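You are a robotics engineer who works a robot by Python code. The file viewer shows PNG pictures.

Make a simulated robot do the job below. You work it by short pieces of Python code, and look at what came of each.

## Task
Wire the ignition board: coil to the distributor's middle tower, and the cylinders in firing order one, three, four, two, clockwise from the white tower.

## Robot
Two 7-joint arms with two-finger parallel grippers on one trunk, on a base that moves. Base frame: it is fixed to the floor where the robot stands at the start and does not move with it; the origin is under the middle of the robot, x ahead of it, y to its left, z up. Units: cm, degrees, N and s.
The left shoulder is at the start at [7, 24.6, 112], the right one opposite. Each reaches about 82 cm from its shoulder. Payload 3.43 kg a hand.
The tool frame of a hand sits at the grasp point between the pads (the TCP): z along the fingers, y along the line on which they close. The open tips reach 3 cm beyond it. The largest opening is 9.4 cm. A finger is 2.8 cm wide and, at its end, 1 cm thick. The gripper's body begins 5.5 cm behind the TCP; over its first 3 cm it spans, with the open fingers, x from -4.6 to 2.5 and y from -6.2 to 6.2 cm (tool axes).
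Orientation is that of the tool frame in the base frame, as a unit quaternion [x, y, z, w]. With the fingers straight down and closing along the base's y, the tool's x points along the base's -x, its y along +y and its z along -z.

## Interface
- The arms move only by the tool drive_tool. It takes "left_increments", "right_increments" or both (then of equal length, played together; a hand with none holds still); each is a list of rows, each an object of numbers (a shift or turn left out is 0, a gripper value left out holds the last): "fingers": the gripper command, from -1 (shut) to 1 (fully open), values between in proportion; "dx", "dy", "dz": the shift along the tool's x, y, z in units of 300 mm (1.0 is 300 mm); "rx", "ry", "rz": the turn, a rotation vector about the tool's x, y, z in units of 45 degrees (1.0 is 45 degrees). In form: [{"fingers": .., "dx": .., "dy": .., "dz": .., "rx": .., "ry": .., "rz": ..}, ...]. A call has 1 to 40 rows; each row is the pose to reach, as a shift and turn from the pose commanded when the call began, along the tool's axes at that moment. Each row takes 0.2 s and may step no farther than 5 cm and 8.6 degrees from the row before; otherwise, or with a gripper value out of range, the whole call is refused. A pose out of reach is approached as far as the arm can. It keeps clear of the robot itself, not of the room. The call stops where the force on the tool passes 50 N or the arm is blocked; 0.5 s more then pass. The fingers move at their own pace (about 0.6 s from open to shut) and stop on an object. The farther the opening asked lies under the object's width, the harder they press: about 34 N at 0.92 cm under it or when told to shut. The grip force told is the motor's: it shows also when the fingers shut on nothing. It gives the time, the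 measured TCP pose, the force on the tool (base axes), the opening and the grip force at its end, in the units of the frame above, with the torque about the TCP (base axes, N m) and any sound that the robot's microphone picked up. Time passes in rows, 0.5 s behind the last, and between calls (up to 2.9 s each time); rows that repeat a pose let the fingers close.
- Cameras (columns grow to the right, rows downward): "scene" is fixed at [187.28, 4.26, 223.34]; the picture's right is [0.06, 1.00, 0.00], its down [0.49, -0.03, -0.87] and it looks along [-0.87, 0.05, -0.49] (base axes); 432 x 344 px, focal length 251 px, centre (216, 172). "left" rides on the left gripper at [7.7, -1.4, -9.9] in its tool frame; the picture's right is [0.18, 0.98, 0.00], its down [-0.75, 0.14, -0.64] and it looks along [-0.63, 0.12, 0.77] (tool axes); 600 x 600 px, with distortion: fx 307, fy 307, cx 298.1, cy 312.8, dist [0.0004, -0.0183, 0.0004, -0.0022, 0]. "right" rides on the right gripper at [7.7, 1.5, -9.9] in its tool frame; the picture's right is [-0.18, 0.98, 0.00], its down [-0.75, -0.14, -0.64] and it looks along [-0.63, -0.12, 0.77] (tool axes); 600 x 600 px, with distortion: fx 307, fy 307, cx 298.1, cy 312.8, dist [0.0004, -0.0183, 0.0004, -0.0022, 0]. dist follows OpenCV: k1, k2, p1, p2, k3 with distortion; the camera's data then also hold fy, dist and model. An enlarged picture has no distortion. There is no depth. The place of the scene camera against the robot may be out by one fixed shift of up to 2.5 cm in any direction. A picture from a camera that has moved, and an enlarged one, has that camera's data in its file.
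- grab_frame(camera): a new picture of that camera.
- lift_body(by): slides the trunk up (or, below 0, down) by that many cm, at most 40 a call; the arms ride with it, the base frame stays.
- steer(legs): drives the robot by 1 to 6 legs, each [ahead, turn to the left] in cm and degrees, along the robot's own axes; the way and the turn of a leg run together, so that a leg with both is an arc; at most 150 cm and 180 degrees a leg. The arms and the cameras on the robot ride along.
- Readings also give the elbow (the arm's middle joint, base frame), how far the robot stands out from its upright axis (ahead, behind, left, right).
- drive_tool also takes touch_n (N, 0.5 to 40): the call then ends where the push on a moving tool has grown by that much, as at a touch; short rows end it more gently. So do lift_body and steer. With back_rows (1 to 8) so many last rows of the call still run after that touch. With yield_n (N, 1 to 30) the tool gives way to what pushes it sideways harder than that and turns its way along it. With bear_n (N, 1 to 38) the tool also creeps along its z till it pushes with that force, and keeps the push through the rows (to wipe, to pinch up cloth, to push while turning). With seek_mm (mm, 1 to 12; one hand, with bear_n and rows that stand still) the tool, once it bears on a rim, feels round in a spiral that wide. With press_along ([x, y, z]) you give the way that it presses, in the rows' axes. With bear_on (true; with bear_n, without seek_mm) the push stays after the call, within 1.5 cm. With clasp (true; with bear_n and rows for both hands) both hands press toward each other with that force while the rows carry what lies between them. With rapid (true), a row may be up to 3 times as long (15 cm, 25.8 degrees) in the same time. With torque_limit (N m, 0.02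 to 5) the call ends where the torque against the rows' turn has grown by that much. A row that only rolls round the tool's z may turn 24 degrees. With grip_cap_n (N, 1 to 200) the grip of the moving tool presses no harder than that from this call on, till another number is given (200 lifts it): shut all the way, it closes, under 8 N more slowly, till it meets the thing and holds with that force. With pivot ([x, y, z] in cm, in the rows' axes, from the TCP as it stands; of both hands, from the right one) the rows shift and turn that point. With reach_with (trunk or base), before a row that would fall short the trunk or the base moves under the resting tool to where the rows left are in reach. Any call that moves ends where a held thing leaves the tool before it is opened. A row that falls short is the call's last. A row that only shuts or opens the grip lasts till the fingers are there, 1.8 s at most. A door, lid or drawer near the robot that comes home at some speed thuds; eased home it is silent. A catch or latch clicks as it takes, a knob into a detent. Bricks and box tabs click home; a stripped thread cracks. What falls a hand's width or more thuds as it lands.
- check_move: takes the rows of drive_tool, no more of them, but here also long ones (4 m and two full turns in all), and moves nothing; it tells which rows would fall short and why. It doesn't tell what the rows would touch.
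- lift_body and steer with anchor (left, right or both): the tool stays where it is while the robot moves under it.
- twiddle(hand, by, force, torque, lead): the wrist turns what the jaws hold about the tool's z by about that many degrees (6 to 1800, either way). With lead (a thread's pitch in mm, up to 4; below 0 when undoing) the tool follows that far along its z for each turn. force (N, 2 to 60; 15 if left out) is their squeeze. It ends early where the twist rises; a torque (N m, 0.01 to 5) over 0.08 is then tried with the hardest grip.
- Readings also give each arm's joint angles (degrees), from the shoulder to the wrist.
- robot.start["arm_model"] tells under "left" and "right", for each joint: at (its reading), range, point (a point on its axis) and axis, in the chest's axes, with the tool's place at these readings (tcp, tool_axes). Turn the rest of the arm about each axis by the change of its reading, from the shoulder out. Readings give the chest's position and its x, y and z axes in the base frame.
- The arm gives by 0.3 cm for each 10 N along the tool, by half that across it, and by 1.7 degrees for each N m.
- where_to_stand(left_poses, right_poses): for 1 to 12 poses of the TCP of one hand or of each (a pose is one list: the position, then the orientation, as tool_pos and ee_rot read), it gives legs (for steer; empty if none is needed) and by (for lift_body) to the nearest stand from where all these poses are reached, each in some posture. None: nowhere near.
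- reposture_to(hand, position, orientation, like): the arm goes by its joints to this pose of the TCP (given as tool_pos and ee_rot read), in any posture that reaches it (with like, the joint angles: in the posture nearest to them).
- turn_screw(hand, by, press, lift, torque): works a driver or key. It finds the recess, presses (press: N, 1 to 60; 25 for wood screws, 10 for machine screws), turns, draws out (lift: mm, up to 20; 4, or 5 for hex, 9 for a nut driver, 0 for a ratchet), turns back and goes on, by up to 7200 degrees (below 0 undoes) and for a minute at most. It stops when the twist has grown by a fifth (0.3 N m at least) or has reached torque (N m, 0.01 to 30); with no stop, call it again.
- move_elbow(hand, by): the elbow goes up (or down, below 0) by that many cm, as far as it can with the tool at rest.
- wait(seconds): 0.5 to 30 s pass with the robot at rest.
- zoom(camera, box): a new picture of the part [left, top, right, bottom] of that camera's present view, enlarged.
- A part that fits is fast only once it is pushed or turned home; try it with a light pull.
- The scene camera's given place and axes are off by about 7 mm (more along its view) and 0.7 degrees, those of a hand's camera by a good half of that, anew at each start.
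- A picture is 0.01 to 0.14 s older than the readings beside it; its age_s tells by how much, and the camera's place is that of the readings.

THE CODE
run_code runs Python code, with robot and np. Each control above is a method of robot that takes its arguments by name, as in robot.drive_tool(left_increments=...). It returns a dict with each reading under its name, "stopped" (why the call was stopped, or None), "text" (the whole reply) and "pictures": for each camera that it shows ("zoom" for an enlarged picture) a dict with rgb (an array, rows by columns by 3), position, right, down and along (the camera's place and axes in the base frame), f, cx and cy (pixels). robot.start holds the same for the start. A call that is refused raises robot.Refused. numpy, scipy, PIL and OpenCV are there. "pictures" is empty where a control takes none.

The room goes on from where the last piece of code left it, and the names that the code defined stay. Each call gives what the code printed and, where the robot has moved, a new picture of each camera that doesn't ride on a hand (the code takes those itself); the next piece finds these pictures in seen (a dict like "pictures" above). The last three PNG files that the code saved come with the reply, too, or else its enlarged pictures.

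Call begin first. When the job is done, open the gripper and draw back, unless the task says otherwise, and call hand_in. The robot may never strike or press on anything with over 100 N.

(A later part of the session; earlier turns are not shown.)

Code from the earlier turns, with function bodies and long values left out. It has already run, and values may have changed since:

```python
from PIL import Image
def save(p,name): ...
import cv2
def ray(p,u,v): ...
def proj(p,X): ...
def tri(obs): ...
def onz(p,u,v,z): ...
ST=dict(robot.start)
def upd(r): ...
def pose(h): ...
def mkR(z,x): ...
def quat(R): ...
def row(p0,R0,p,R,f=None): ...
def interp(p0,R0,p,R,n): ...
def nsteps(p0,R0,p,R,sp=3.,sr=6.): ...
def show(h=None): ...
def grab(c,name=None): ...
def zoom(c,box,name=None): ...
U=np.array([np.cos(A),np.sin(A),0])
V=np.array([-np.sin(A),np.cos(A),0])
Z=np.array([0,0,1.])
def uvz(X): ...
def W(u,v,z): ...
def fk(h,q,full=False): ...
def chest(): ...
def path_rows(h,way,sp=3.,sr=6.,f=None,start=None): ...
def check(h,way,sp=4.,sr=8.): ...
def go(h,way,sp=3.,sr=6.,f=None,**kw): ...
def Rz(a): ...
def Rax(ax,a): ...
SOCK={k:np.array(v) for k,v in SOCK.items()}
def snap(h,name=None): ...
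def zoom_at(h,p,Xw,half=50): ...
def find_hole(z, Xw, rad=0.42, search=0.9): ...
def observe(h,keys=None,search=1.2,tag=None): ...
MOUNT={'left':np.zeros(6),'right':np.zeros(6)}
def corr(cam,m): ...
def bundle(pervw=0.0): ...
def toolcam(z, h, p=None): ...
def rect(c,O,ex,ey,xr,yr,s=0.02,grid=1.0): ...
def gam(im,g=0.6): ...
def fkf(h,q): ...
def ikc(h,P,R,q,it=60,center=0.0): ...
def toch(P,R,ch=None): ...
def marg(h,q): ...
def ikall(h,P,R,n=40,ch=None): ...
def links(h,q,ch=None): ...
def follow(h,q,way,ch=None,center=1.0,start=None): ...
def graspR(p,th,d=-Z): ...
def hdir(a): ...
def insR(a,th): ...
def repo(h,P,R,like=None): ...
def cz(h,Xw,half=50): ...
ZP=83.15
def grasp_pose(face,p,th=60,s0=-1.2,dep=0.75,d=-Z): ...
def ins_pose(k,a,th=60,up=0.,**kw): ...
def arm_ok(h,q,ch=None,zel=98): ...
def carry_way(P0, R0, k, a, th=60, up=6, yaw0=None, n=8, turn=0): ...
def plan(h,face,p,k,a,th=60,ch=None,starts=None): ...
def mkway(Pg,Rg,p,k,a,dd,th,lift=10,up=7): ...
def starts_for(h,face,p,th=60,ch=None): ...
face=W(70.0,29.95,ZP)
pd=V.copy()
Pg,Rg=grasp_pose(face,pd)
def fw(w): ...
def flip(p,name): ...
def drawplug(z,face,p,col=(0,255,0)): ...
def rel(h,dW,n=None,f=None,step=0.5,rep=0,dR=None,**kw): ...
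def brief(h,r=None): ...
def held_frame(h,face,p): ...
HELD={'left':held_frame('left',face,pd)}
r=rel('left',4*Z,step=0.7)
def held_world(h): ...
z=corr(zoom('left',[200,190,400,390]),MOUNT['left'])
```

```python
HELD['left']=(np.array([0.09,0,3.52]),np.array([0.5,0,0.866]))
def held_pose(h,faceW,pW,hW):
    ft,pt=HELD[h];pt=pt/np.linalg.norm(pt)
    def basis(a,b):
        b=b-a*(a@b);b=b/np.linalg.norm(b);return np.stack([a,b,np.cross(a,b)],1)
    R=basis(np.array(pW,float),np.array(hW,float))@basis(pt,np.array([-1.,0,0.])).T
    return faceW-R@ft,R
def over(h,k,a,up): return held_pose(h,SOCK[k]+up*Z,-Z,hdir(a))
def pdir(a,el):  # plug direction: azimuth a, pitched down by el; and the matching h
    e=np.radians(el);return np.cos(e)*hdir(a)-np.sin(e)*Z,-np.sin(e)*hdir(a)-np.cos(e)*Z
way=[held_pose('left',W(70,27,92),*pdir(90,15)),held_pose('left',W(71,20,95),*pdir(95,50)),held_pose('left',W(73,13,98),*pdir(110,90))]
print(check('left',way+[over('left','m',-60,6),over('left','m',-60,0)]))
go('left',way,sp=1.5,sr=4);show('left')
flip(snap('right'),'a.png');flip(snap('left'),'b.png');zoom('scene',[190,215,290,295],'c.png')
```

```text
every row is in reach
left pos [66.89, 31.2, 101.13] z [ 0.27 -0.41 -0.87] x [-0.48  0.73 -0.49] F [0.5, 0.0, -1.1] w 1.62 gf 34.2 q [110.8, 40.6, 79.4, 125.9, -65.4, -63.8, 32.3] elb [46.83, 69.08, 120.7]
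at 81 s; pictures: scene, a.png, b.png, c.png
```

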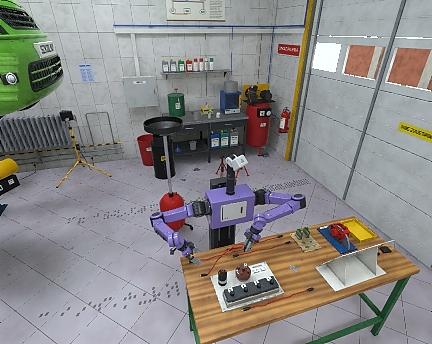

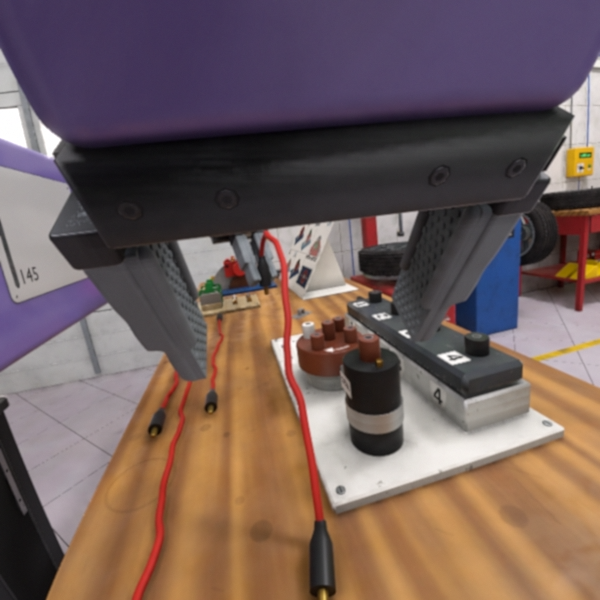

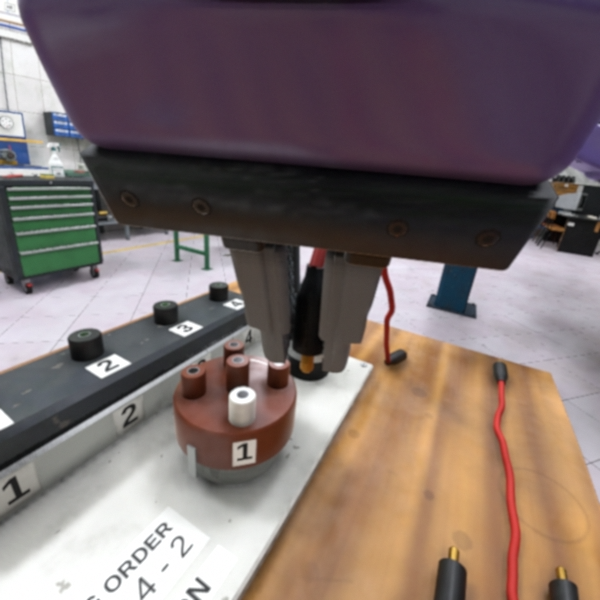

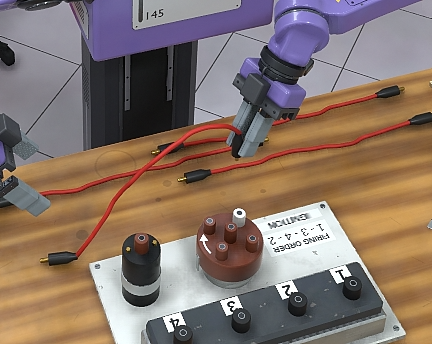

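```python
def look_held(h,other=None,half=40):
    f,p=held_world(h);ims=[];cams=[]
    z=corr(zoom(h,[200,190,400,390]),MOUNT[h]);cams.append(z);ims.append(drawplug(z,f,p)[::-1,::-1])
    if other:
        z=cz(other,f-1.5*p,half)
        if z is not None: cams.append(z);ims.append(drawplug(z,f,p)[::-1,::-1])
    Image.fromarray(gam(np.hstack(ims),0.75)).save('a.png');return cams
cams=look_held('left','right',50)
sp=seen['scene'];u,v=proj(sp,held_world('left')[0])[0];zoom('scene',[u-18,v-22,u+18,v+7],'c.png')
```

```text
at 81 s; pictures: a.png, c.png
```

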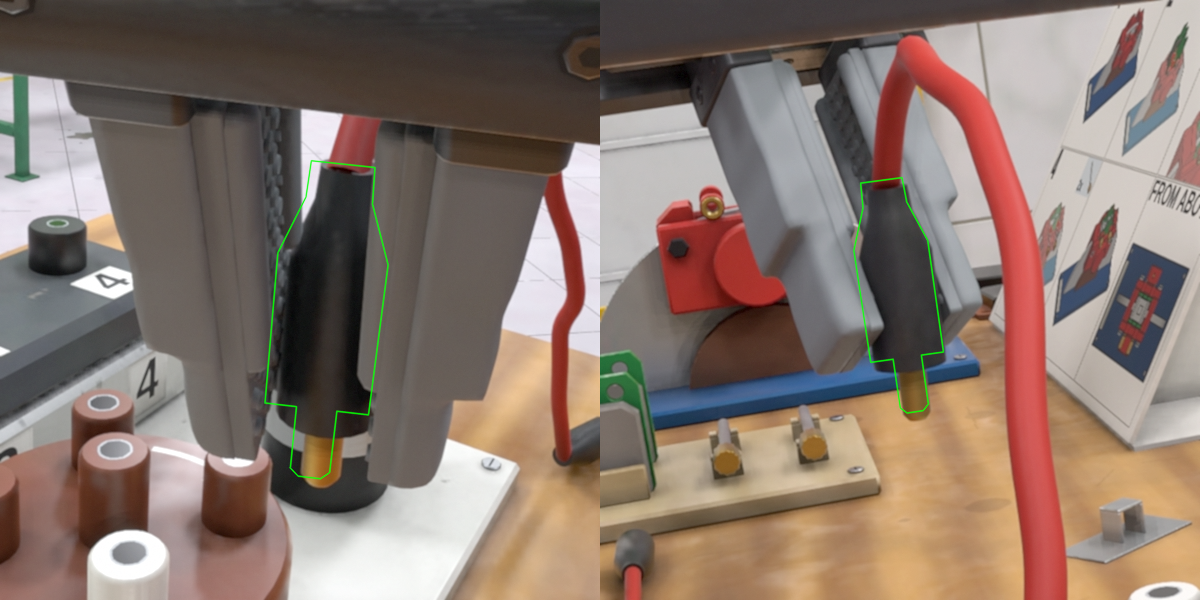

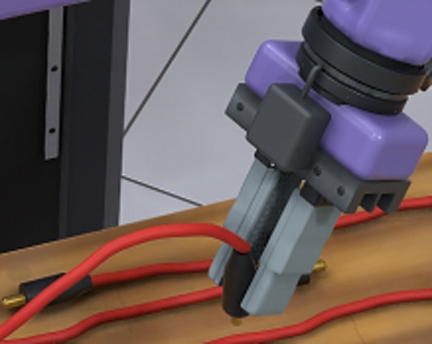

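```python
go('left',[over('left','m',-45,6),over('left','m',-45,3.5)],sp=1.5,sr=4);show('left')
Pr2,Rr2=W(68,-8,101),insR(60,52);print(check('right',[(Pr2,Rr2)]))
cams=look_held('left','right',50);flip(snap('right'),'b.png');zoom('scene',[190,215,290,295],'c.png')
```

```text
left pos [74.8, 28.85, 98.57] z [ 0.44 -0.25 -0.86] x [-0.74  0.45 -0.51] F [0.5, 0.5, 0.3] w 1.62 gf 34.0 q [113.6, 24.2, 71.7, 112.3, -79.2, -61.4, 64.4] elb [51.87, 63.16, 122.91]
right hand would fall short: row 4 (row 4: joint 4 at its end (1 is at the shoulder); short by 1.3 cm and 3.0 degrees; the last pose is in reach with the trunk moved by -10.0 cm; with reach_with the robot looks for a place from which the rows are in reach)
at 83 s; pictures: scene, a.png, b.png, c.png
```

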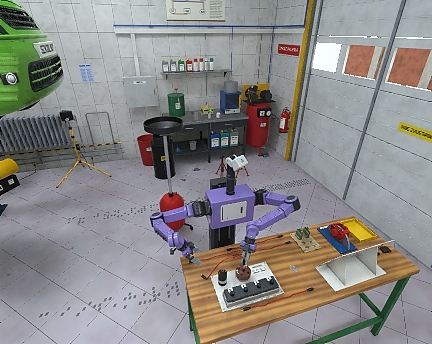

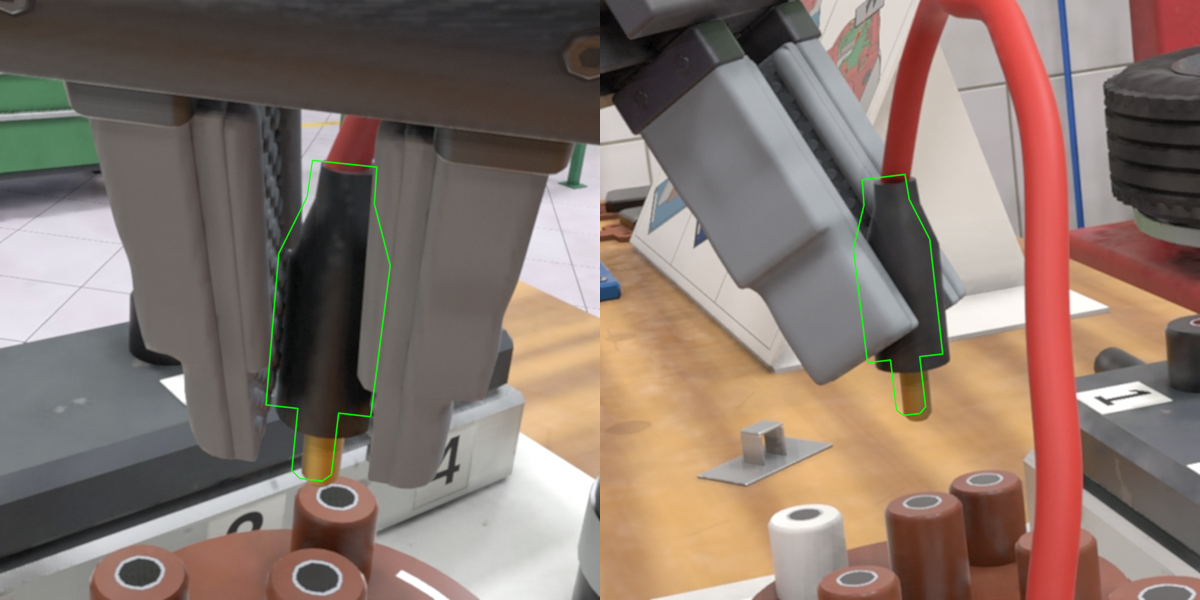

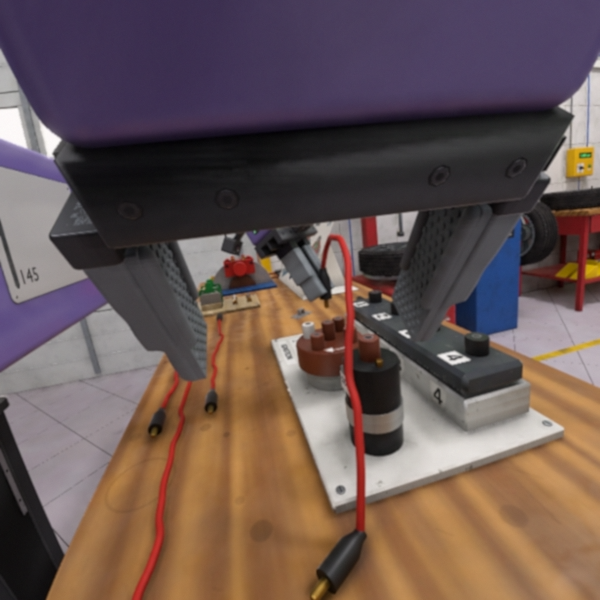

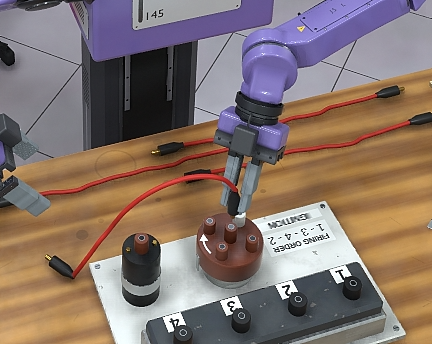

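```python
def tri2(cams,a,b): return tri([(cams[0],599-a[0],599-a[1]),(cams[1],599-(b[0]-600),599-b[1])])
tip,e1=tri2(cams,(320,480),(916,417));rear,e2=tri2(cams,(348,168),(896,180));hole,e3=tri2(cams,(317,578),(922,502))
print(uvz(tip),e1,uvz(rear),e2,uvz(hole),e3,uvz(SOCK['m']));ax=(tip-rear);print(np.linalg.norm(ax),uvz(ax/np.linalg.norm(ax)))
f,p=held_world('left');print(uvz(f+1.4*p),uvz(p))
```

```text
[80.77  8.92 94.03] [0.04, 0.04] [80.9   8.88 99.77] [0.04, 0.04] [80.67  8.84 91.93] [0.04, 0.04] [80.6   8.89 92.08]
5.738821066770838 [-0.02  0.01 -1.  ]
[80.75  9.14 94.09] [ 0.01  0.   -1.  ]
at 83 s; pictures: none, as the robot has not moved
```

```python
r=rel('left',W(-0.10,-0.08,-1.8),step=0.4,rep=1);brief('left')
def look_sock(h,other,k,half=36):
    ims=[];cams=[]
    for c,hf in((h,60),(other,half)):
        if c is None: continue
        z=cz(c,SOCK[k]+0.8*Z,hf)
        if z is None: print('no view',c);continue
        cams.append(z);im=np.asarray(z['rgb']).astype(np.uint8).copy()
        a=proj(z,np.array([SOCK[k]+t*Z for t in(-1.0,-2.2,4.8,6)])).round().astype(int)
        cv2.line(im,tuple(map(int,a[0])),tuple(map(int,a[1])),(0,255,0),1);cv2.line(im,tuple(map(int,a[2])),tuple(map(int,a[3])),(0,255,0),1)
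        ims.append(im[::-1,::-1])
    Image.fromarray(gam(np.hstack(ims),0.75)).save('a.png');return cams
cams=look_sock('left','right','m')
```

```text
left uvz [79.29 10.1  96.82] F [ 1.31  0.3  -0.5 ] M [ 0.04 -0.01  0.01] w 1.62 gf 33.7 stop None
at 85 s; pictures: scene, a.png
```

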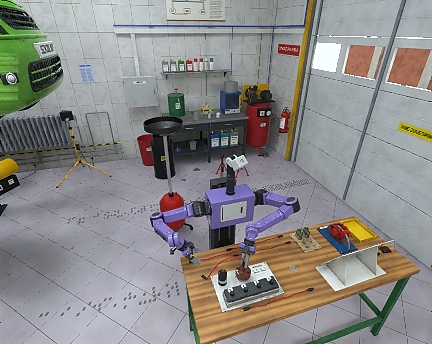

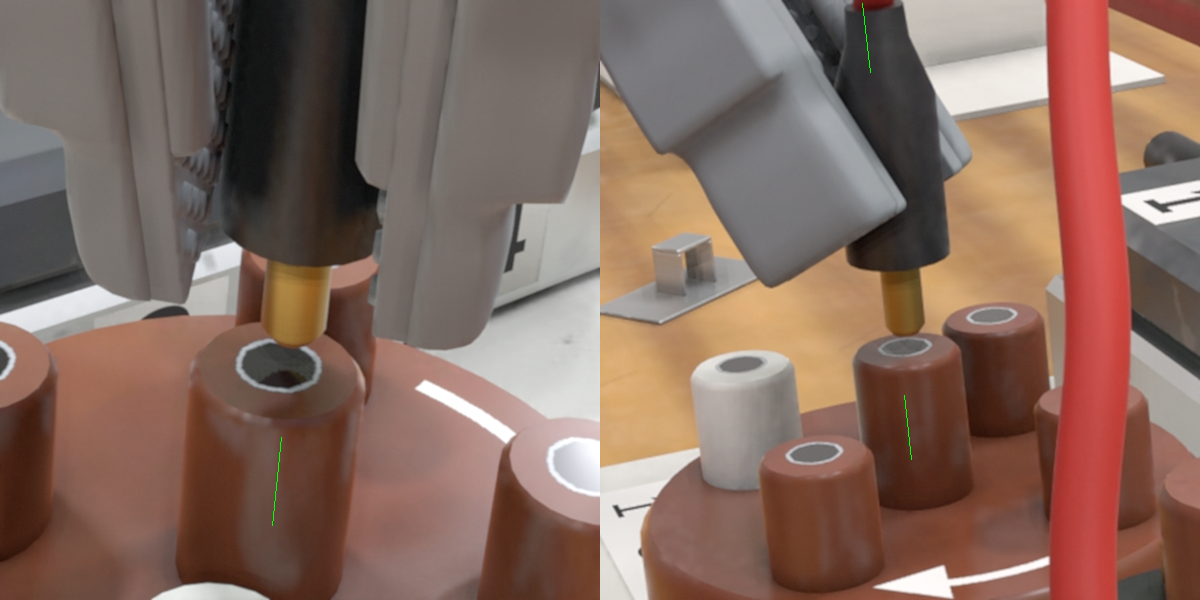

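```python
def offs(cams,tipL,tipR,holeL,holeR):
    tip,e1=tri2(cams,tipL,tipR);hole,e3=tri2(cams,holeL,holeR);print('tip',uvz(tip),e1,'hole',uvz(hole),e3,'d',uvz(hole-tip));return hole-tip
d=offs(cams,(294,335),(906,331),(279,365),(905,347))
r=rel('left',[d[0],d[1],0],n=2,rep=1);brief('left')
cams=look_sock('left','right','m')
```

```text
tip [80.72  8.76 92.27] [0.0, 0.0] hole [80.72  8.92 91.94] [0.01, 0.01] d [ 0.    0.16 -0.34]
left uvz [79.28 10.13 96.76] F [-0.58 -0.27  0.2 ] M [0.06 0.01 0.  ] w 1.62 gf 34.4 stop None
at 85 s; pictures: scene, a.png
```

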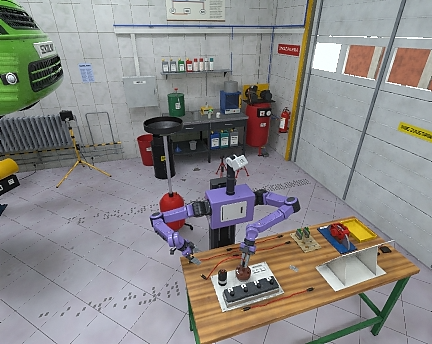

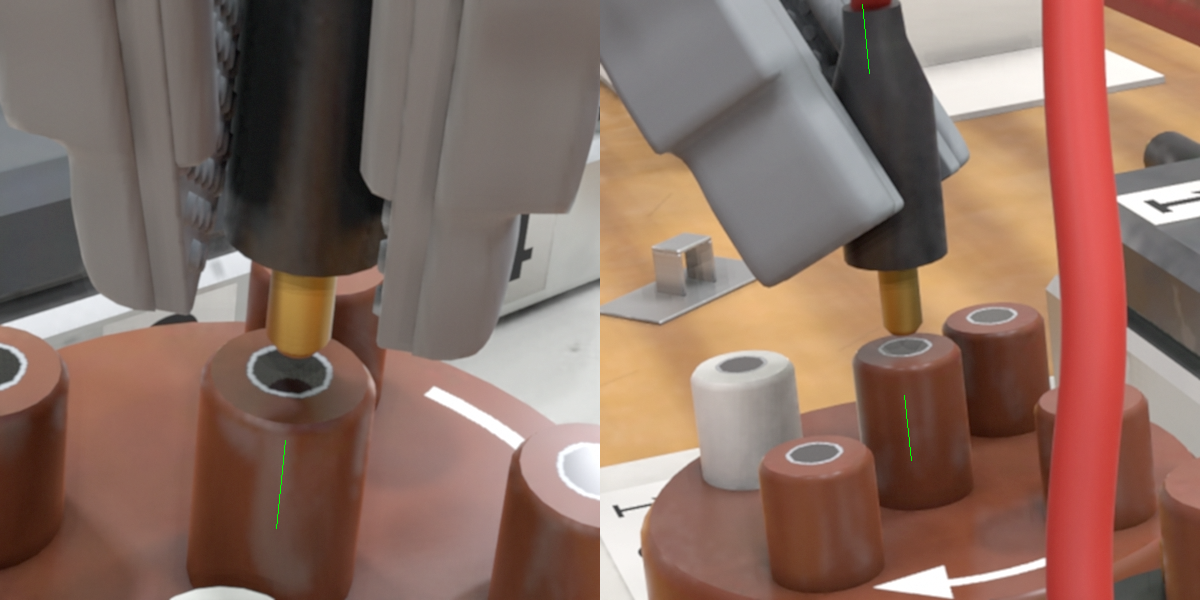

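```python
r=rel('left',W(0.02,0.06,-0.15),n=1)
r=rel('left',-1.6*Z,n=16,touch_n=6);brief('left',r)
cams=look_sock('left','right','m')
```

```text
left uvz [79.38 10.23 95.7 ] F [-1.25 -2.58  1.2 ] M [-0.06  0.05 -0.05] w 1.62 gf 34.3 stop stopped in row 15 (left hand): the force on the tool changed by as much as was asked; the commanded pose now lies on the row's line, as far along as the tool got
   > left joints allow a turn about the tool's z of: [240.0, -210.0]
   > stopped in row 15 (left hand): the force on the tool changed by as much as was asked; the commanded pose now lies on the row's line, as far along as the tool got
at 90 s; pictures: scene, a.png
```

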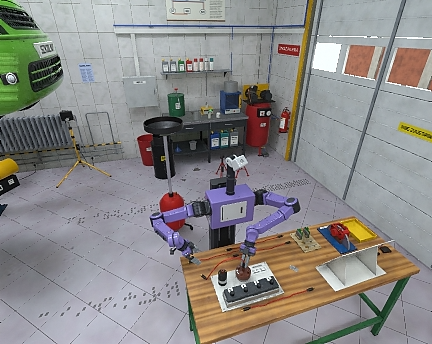

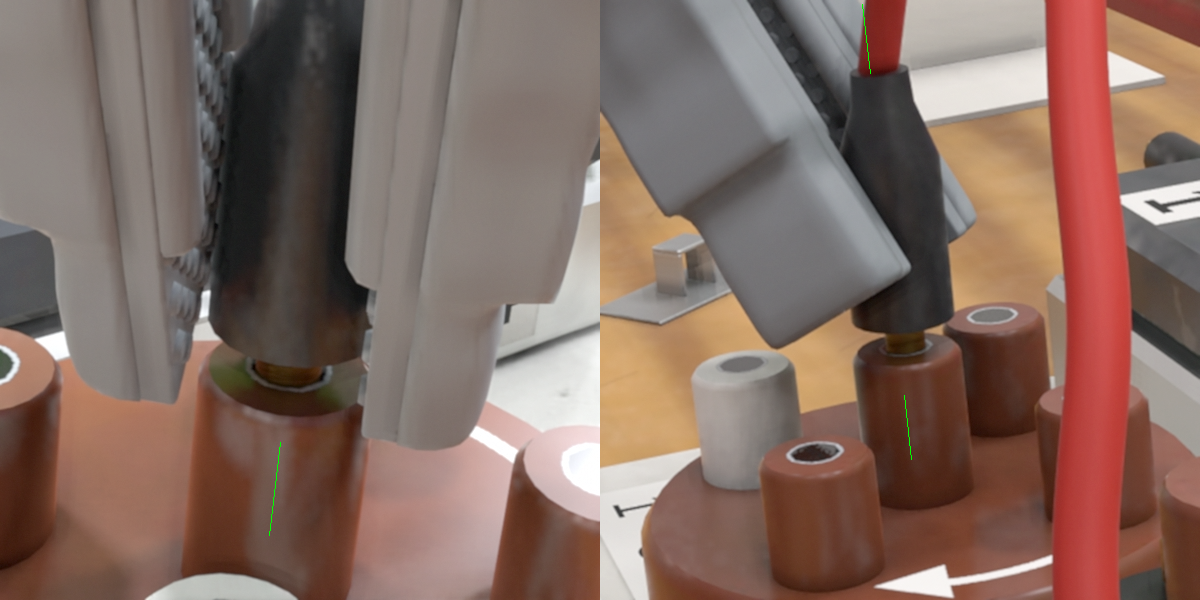

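```python
r=rel('left',-1.4*Z,n=14,touch_n=22);brief('left',r)
cams=look_sock('left','right','m')
```

```text
left uvz [79.3  10.19 95.18] F [-0.21 -0.87 15.8 ] M [-0.24 -0.18 -0.04] w 1.62 gf 33.9 stop None
   > left joints allow a turn about the tool's z of: [240.0, -210.0]
   > heard: snap
at 93 s; pictures: scene, a.png
```

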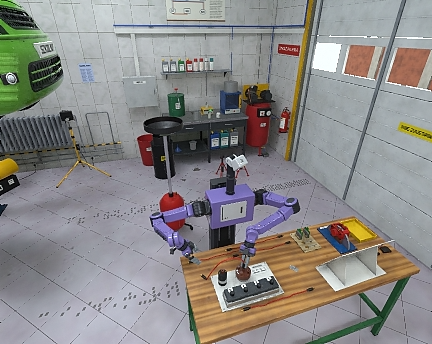

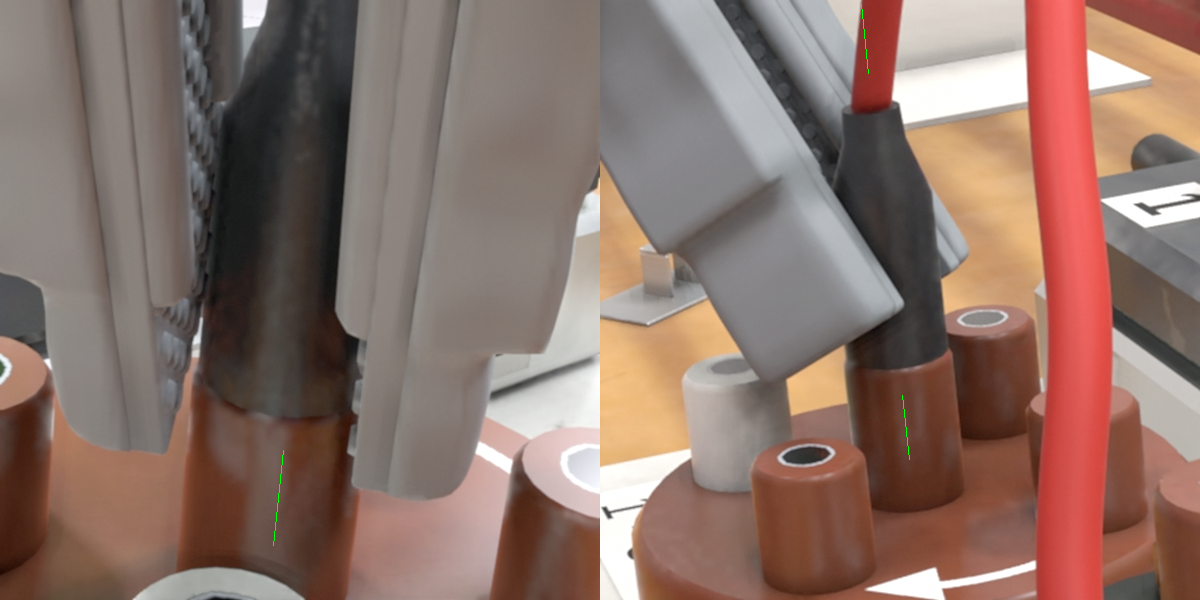

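```python
def meanF(h):
    r=upd(robot.wait(seconds=0.5));return uvz(r[h+'_mean force'])
r=rel('left',0.7*Z,n=4);brief('left');print(meanF('left'))
r=rel('left',0.3*Z,n=3);brief('left',r);print(meanF('left'))
```

```text
left uvz [79.32 10.18 95.19] F [-1.44 -3.36  5.1 ] M [-0.17 -0.11 -0.05] w 1.62 gf 34.5 stop None
[-0.65 -2.58  4.18]
left uvz [79.35 10.17 95.21] F [-1.52 -2.   -0.7 ] M [-0.13 -0.05 -0.06] w 1.62 gf 33.5 stop None
   > left joints allow a turn about the tool's z of: [240.0, -210.0]
[-1.59 -2.83 -1.56]
at 96 s; pictures: scene
```

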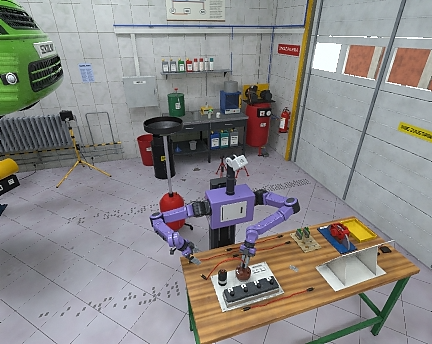

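```python
r=rel('left',0.07*Z,n=1);print(meanF('left'));brief('left',r)
r=rel('left',-0.14*Z,n=1)
r=rel('left',0*Z,n=3,f=fw(3.0));brief('left',r)
P,R=pose('left');r=rel('left',-R[:,2]*4-hdir(-45)*1.5,step=0.6);brief('left',r)
r=rel('left',-R[:,2]*3-hdir(-45)*6,step=1.2);brief('left',r)
flip(snap('right'),'b.png');flip(snap('left'),'a.png');zoom('scene',[190,225,290,305],'c.png')
```

```text
[-1.23 -2.91 -3.3 ]
left uvz [79.34 10.26 95.14] F [-1.2  -1.97 -3.7 ] M [-0.07  0.01 -0.04] w 1.62 gf 34.1 stop None
   > left joints allow a turn about the tool's z of: [240.0, -210.0]
left uvz [79.4  10.18 95.25] F [-0.33 -0.95  0.7 ] M [-0.05  0.02  0.02] w 3.02 gf 0.1 stop None
   > left joints allow a turn about the tool's z of: [240.0, -210.0]
left uvz [76.72 12.7  98.57] F [ 0.44 -0.31  1.1 ] M [-0.    0.03  0.03] w 3.02 gf 0.2 stop None
   > left joints allow a turn about the tool's z of: [240.0, -220.0]
left uvz [ 71.61  18.14 101.26] F [-0.46  0.22 -0.8 ] M [-0.04  0.04 -0.02] w 3.02 gf 0.1 stop None
   > left joints allow a turn about the tool's z of: [240.0, -160.0]
at 102 s; pictures: scene, b.png, a.png, c.png
```

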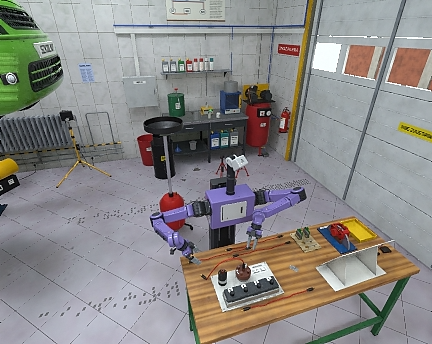

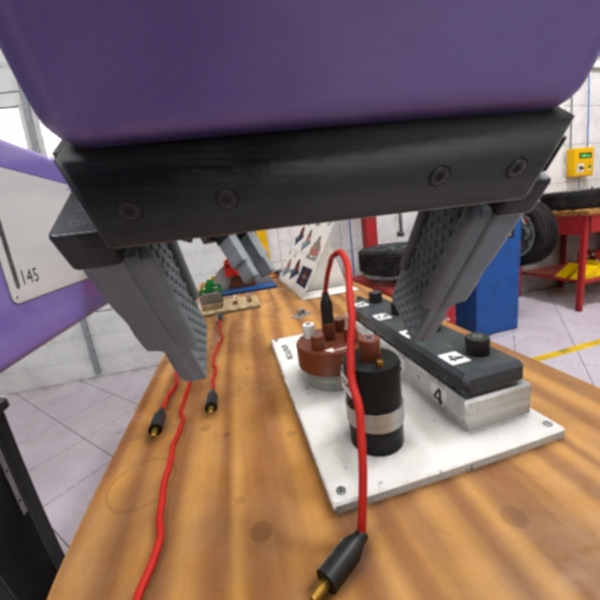

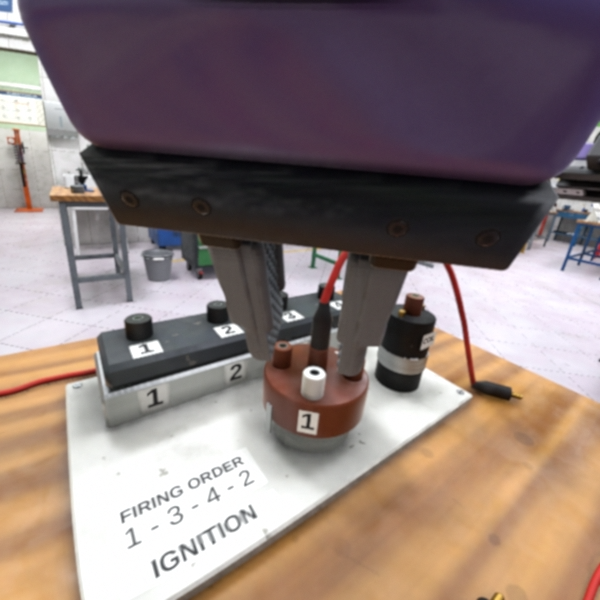

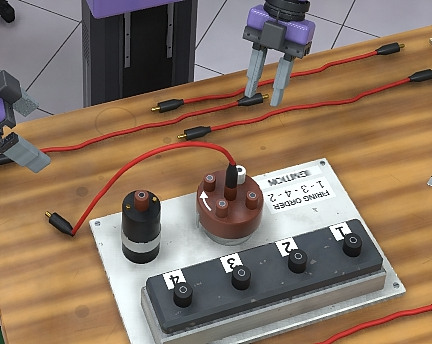

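```python
pd=hdir(-130)
w=[(W(70,-19,104),graspR(hdir(-110),-10)),(W(70,-19,99),graspR(pd,5))]
print(check('right',w));go('right',w,sp=2);show('right')
p=corr(snap('right','b.png'),MOUNT['right'])
```

```text
every row is in reach
right pos [72.4, -1.95, 99.04] z [-0.04 -0.08 -1.  ] x [-0.44 -0.89  0.09] F [0.2, -0.1, -0.4] w 9.4 gf 0.1 q [131.3, 85.1, 57.8, 128.8, 54.0, 124.7, 129.7] elb [52.4, -26.64, 114.96]
at 105 s; pictures: scene, b.png
```

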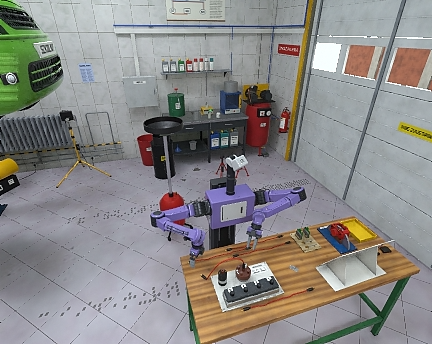

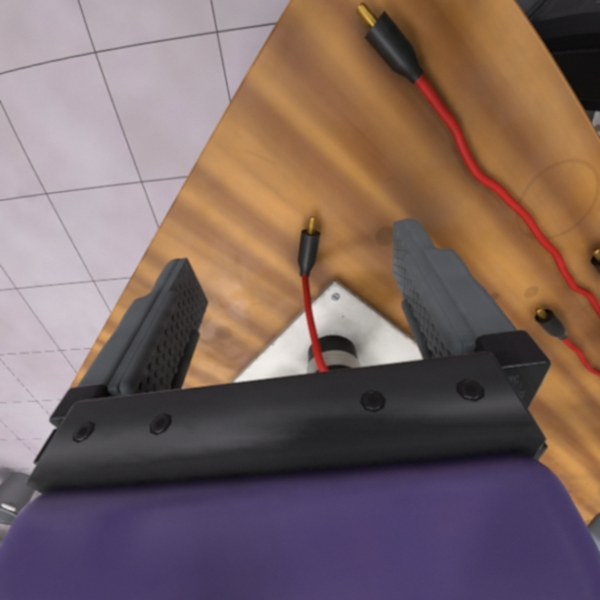

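```python
c0=onz(p,310,245,ZP);print(uvz(c0))
cams=[cz('right',c0),cz('left',c0,36)]
Image.fromarray(np.hstack([np.asarray(c['rgb'])[::-1,::-1] for c in cams])).save('a.png')
```

```text
[ 72.31 -15.6   83.15]
at 105 s; pictures: a.png
```

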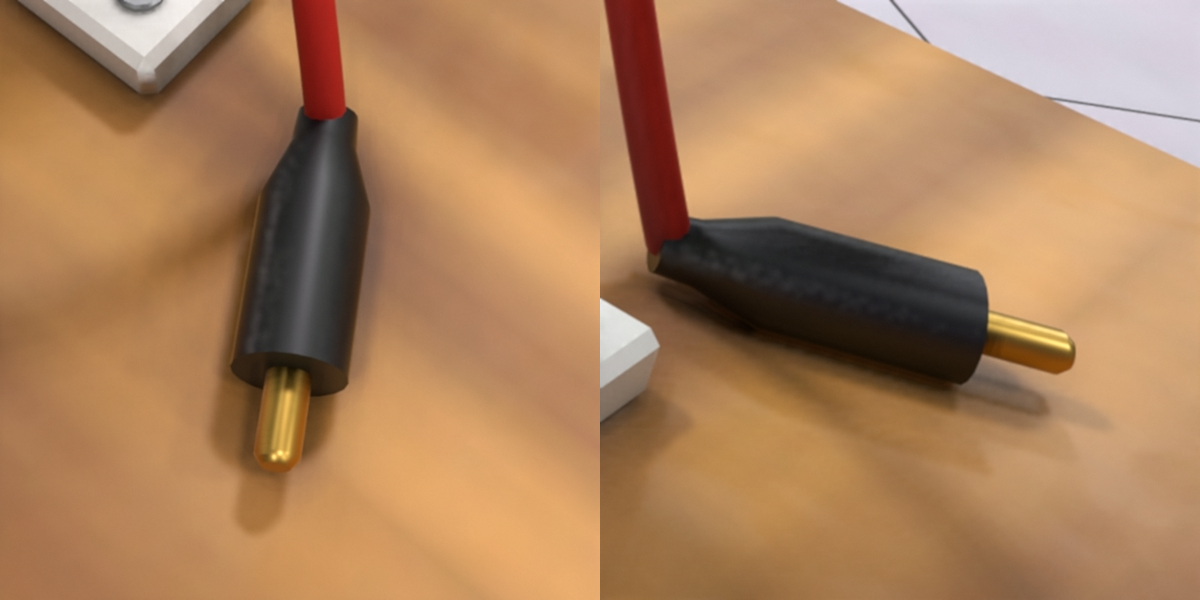

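```python
def plug2(cams,tipL,tipR,rearL,rearR):
    tip,e1=tri2(cams,tipL,tipR);rear,e2=tri2(cams,rearL,rearR);ax=tip-rear;L=np.linalg.norm(ax);ax/=L
    print('tip',uvz(tip),e1,'rear',uvz(rear),e2,'len',round(L,2),'ax',uvz(ax))
    return (tip+rear)/2+1.5*ax,ax
def plug1(cam,tip,rear,flipd=True):
    f=(lambda a:(599-a[0],599-a[1])) if flipd else (lambda a:a)
    t=onz(cam,*f(tip),ZP);r=onz(cam,*f(rear),ZP);ax=t-r;L=np.linalg.norm(ax);ax/=L
    print('tip',uvz(t),'rear',uvz(r),'len',round(L,2),'az',round(az(ax),1));return (t+r)/2+1.5*ax,ax
def az(p): return float(np.degrees(np.arctan2(p@V,p@U)))
print(plug2(cams,(277,462),(1073,356),(326,116),(668,242)))
face,pd=plug1(cams[0],(277,462),(326,116))
Image.fromarray(np.hstack([drawplug(c,face,pd)[::-1,::-1] for c in cams])).save('a.png')
```

```text
tip [ 70.27 -17.    82.95] [0.05, 0.05] rear [ 75.02 -13.93  83.01] [0.03, 0.03] len 5.66 ax [-0.84 -0.54 -0.01]
(array([73.21,  1.09, 82.97]), array([-0.69, -0.73, -0.01]))
tip [ 70.28 -17.04  83.15] rear [ 75.   -13.97  83.15] len 5.63 az -147.0
at 105 s; pictures: a.png
```

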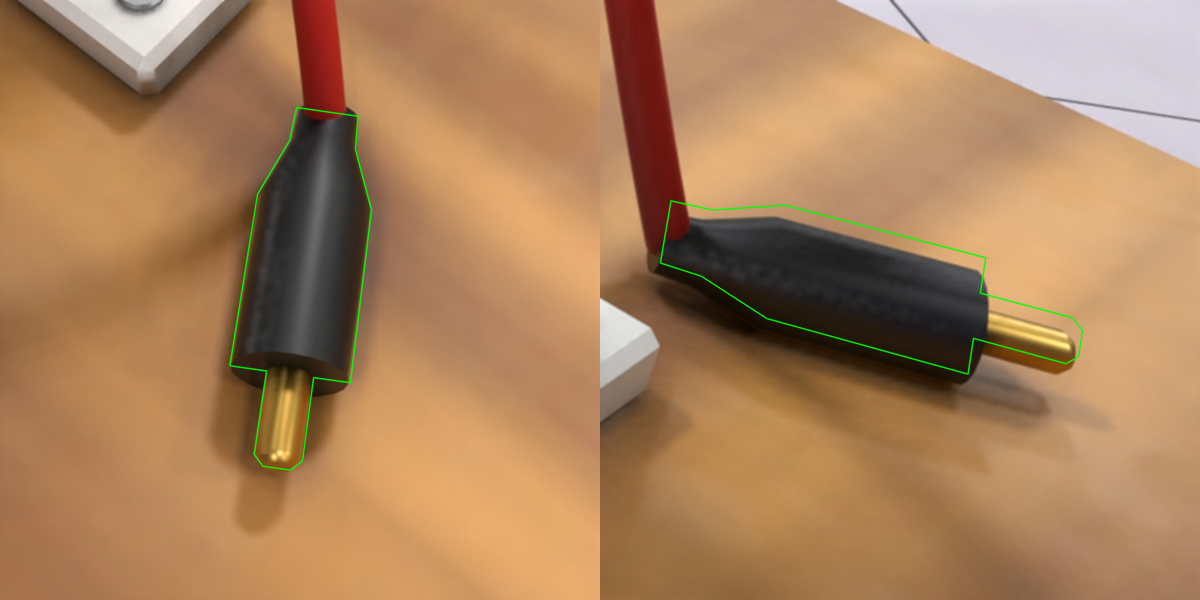

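```python
ZP=83.0
face,pd=plug1(cams[0],(277,462),(326,116))
def grasp2(face,p,th):
    # chord of the pad on the plug axis centred on the boot
    dep=0.95 if th>30 else 0.85
    s0=-1.2 if th>=50 else (-1.7 if th>=35 else (-2.3 if th>20 else -2.7))
    return grasp_pose(face,p,th,s0=s0,dep=dep)
th=12
Pg,Rg=grasp2(face,pd,th);print(uvz(Pg))
HELD['right']=(Rg.T@(face-Pg),Rg.T@pd);print(HELD['right'])
a0=az(pd)
for a in(50,70,90):
    way=[(Pg+6*Z,Rg),(Pg,Rg),(Pg+6*Z,Rg),held_pose('right',W(72,-17,95),*pdir(a0,35)),held_pose('right',W(75,-13,100),*pdir(a-180,90)),over('right','coil',a,5),over('right','coil',a,0)]
    print(a,check('right',way))
    qs,ok=follow('right',np.array(ST['right_joint angles']),way);print(ok,qs[-1].round(0),uvz(links('right',qs[-1])[[3,5]]))
```

```text
tip [ 70.31 -17.    83.  ] rear [ 75.06 -13.92  83.  ] len 5.66 az -147.0
[ 73.06 -15.22  85.33]
(array([1.42, 0.  , 2.68]), array([0.98, 0.  , 0.21]))
50 every row is in reach
True [146. 104.  15. 130. 132.  17. 105.] [[ 38.9  -38.36 105.71]
 [ 67.28 -21.13 100.62]]
70 every row is in reach
False [135.  87.  33. 118. 160.  45.  74.] [[ 43.99 -38.91 112.87]
 [ 73.57 -24.76 105.62]]
90 every row is in reach
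True [ 97.  73.  62.  98. 156.  73.  52.] [[ 51.28 -36.89 112.58]
 [ 80.72 -26.02 100.62]]
at 105 s; pictures: scene
```

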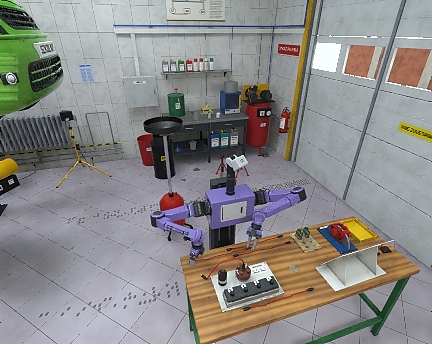

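```python
Pg,Rg=grasp_pose(face,pd,th,s0=-3.05,dep=0.85)
go('right',[(Pg+7*Z+pd*1.5,Rg)],sp=2,f=fw(3.6))
go('right',[(Pg+1.2*Z,Rg)],sp=1,touch_n=4);brief('right')
z=corr(zoom('right',[200,190,400,390]),MOUNT['right']);z2=cz('left',face+2*Z,60)
Image.fromarray(np.hstack([drawplug(c,face,pd)[::-1,::-1] for c in (z,z2)])).save('a.png')
```

```text
right uvz [ 73.36 -15.03  86.59] F [ 0.19  1.19 -0.8 ] M [0.   0.01 0.01] w 3.56 gf 0.0 stop None
at 110 s; pictures: scene, a.png
```

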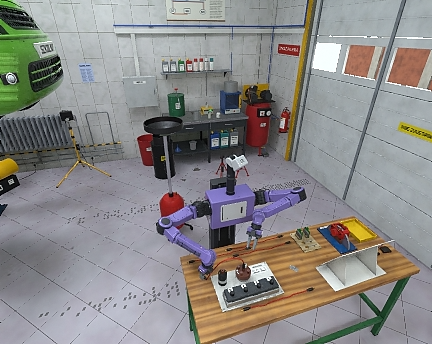

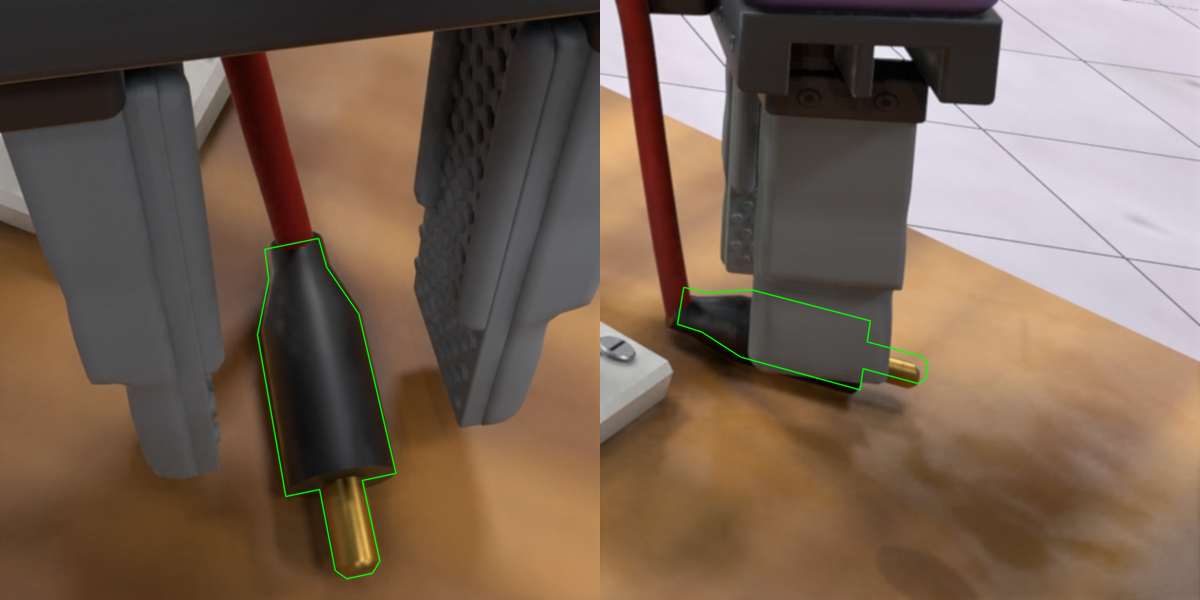

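```python
def grip_here(h,face,pd,lift=3):
    r=rel(h,-1.9*Z,n=19,touch_n=3);brief(h)
    r=rel(h,0.12*Z,n=1);HELD[h]=held_frame(h,face,pd)
    r=rel(h,0*Z,n=4,f=-1);brief(h)
    ft,pt=HELD[h];ft[1]=0;pt[1]=0;HELD[h]=(ft,pt/np.linalg.norm(pt));print(HELD[h])
    if lift: r=rel(h,lift*Z,step=0.7);brief(h,r)
grip_here('right',face,pd)
cams=look_held('right','left',50)
```

```text
right uvz [ 73.47 -15.    85.21] F [-0.12 -0.9   0.  ] M [-0.    0.02  0.03] w 3.56 gf 0.1 stop stopped in row 17 (right hand): the force on the tool changed by as much as was asked; the commanded pose now lies on the row's line, as far along as the tool got
right uvz [ 73.43 -15.    85.29] F [-0.25  0.68  1.1 ] M [-0.    0.03  0.  ] w 1.54 gf 33.8 stop None
(array([1.84, 0.  , 2.71]), array([0.98, 0.  , 0.21]))
right uvz [ 73.38 -15.16  88.27] F [ 0.19 -0.05 -0.6 ] M [ 0.01  0.03 -0.03] w 1.54 gf 33.8 stop None
   > right joints allow a turn about the tool's z of: [10.0, -340.0]
at 117 s; pictures: scene, a.png
```

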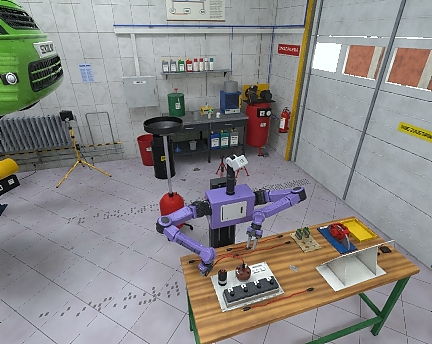

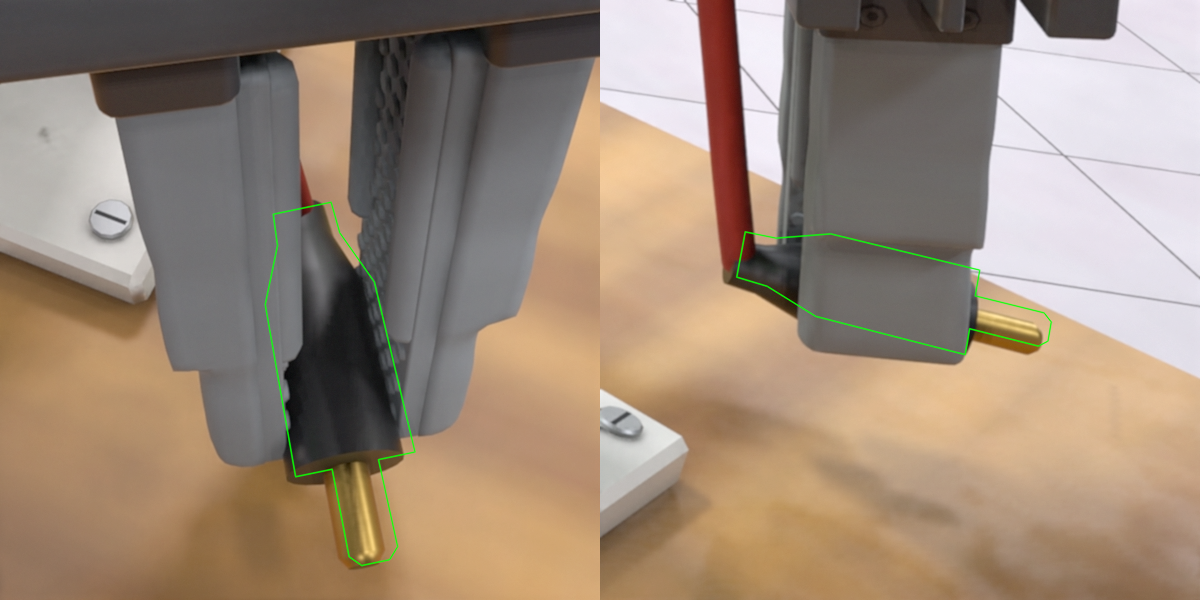

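```python
way=[(pose('right')[0]+3*Z+pd*1,pose('right')[1]),held_pose('right',W(72,-17,95),*pdir(a0,35)),held_pose('right',W(76,-13,99),*pdir(-115,90))]
print(check('right',way+[over('right','coil',70,4),over('right','coil',70,0)]))
go('right',way,sp=1.2,sr=3.5);show('right')
flip(snap('right'),'b.png');flip(snap('left'),'a.png');zoom('scene',[180,220,290,308],'c.png')
```

```text
every row is in reach
right pos [76.47, 3.28, 101.55] z [ 0.2   0.96 -0.21] x [-0.04 -0.21 -0.98] F [-0.3, 0.5, -1.0] w 1.53 gf 34.3 q [144.5, 121.0, 37.6, 122.2, 116.9, 67.9, 92.7] elb [41.52, -26.51, 100.0]
at 124 s; pictures: scene, b.png, a.png, c.png
```

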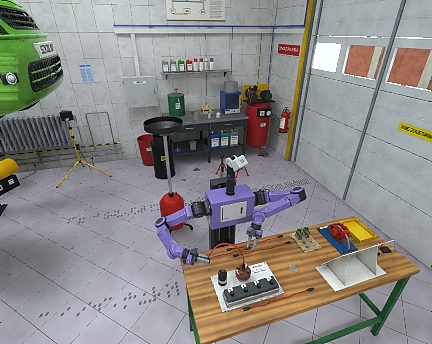

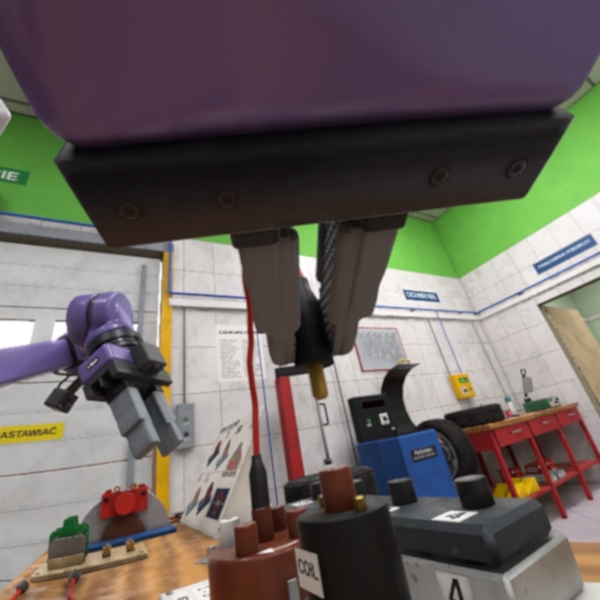

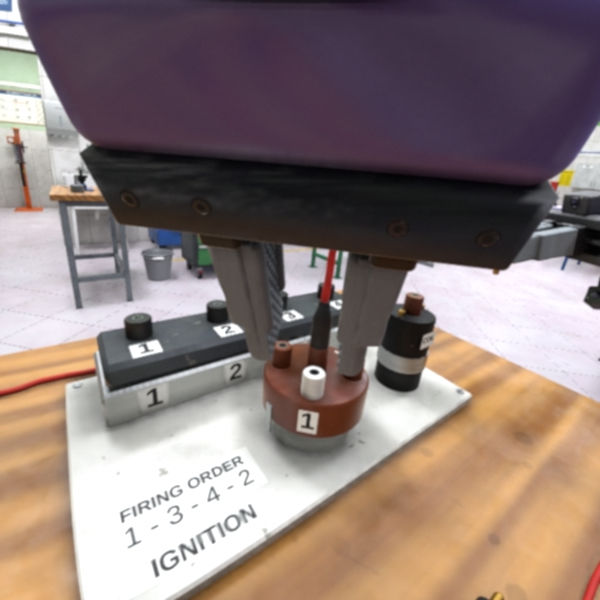

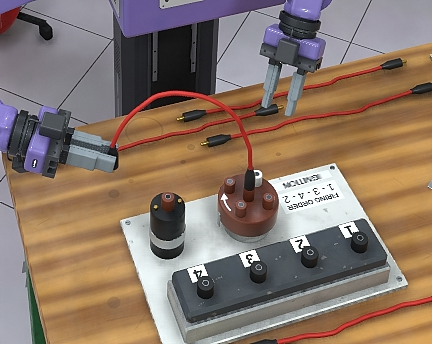

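```python
w=[(W(70,17,101),insR(-58,48))];print(check('left',w));go('left',w,sp=2,f=1.0)
go('right',[over('right','coil',70,4.2),over('right','coil',70,2.6)],sp=1.2,sr=3.5);show()
cams=look_held('right','left',50);zoom('scene',[180,220,290,308],'c.png')
cams2=look_sock('right','left','coil');import shutil;shutil.copy('a.png','b.png');cams=look_held('right','left',50)
```

```text
every row is in reach
left pos [63.96, 33.08, 101.04] z [ 0.48 -0.47 -0.74] x [-0.53  0.52 -0.67] F [0.0, -0.1, 0.3] w 9.34 gf 0.0 q [118.2, 51.6, 71.8, 141.5, -88.5, -51.3, 54.2] elb [41.73, 72.14, 120.51]
right pos [79.4, 11.97, 99.66] z [ 0.11  0.97 -0.21] x [-0.03 -0.21 -0.98] F [0.2, -0.8, 0.3] w 1.53 gf 34.5 q [142.9, 85.1, 21.5, 117.6, 164.7, 44.3, 68.7] elb [52.11, -26.99, 112.93]
at 128 s; pictures: scene, c.png, b.png, a.png
```

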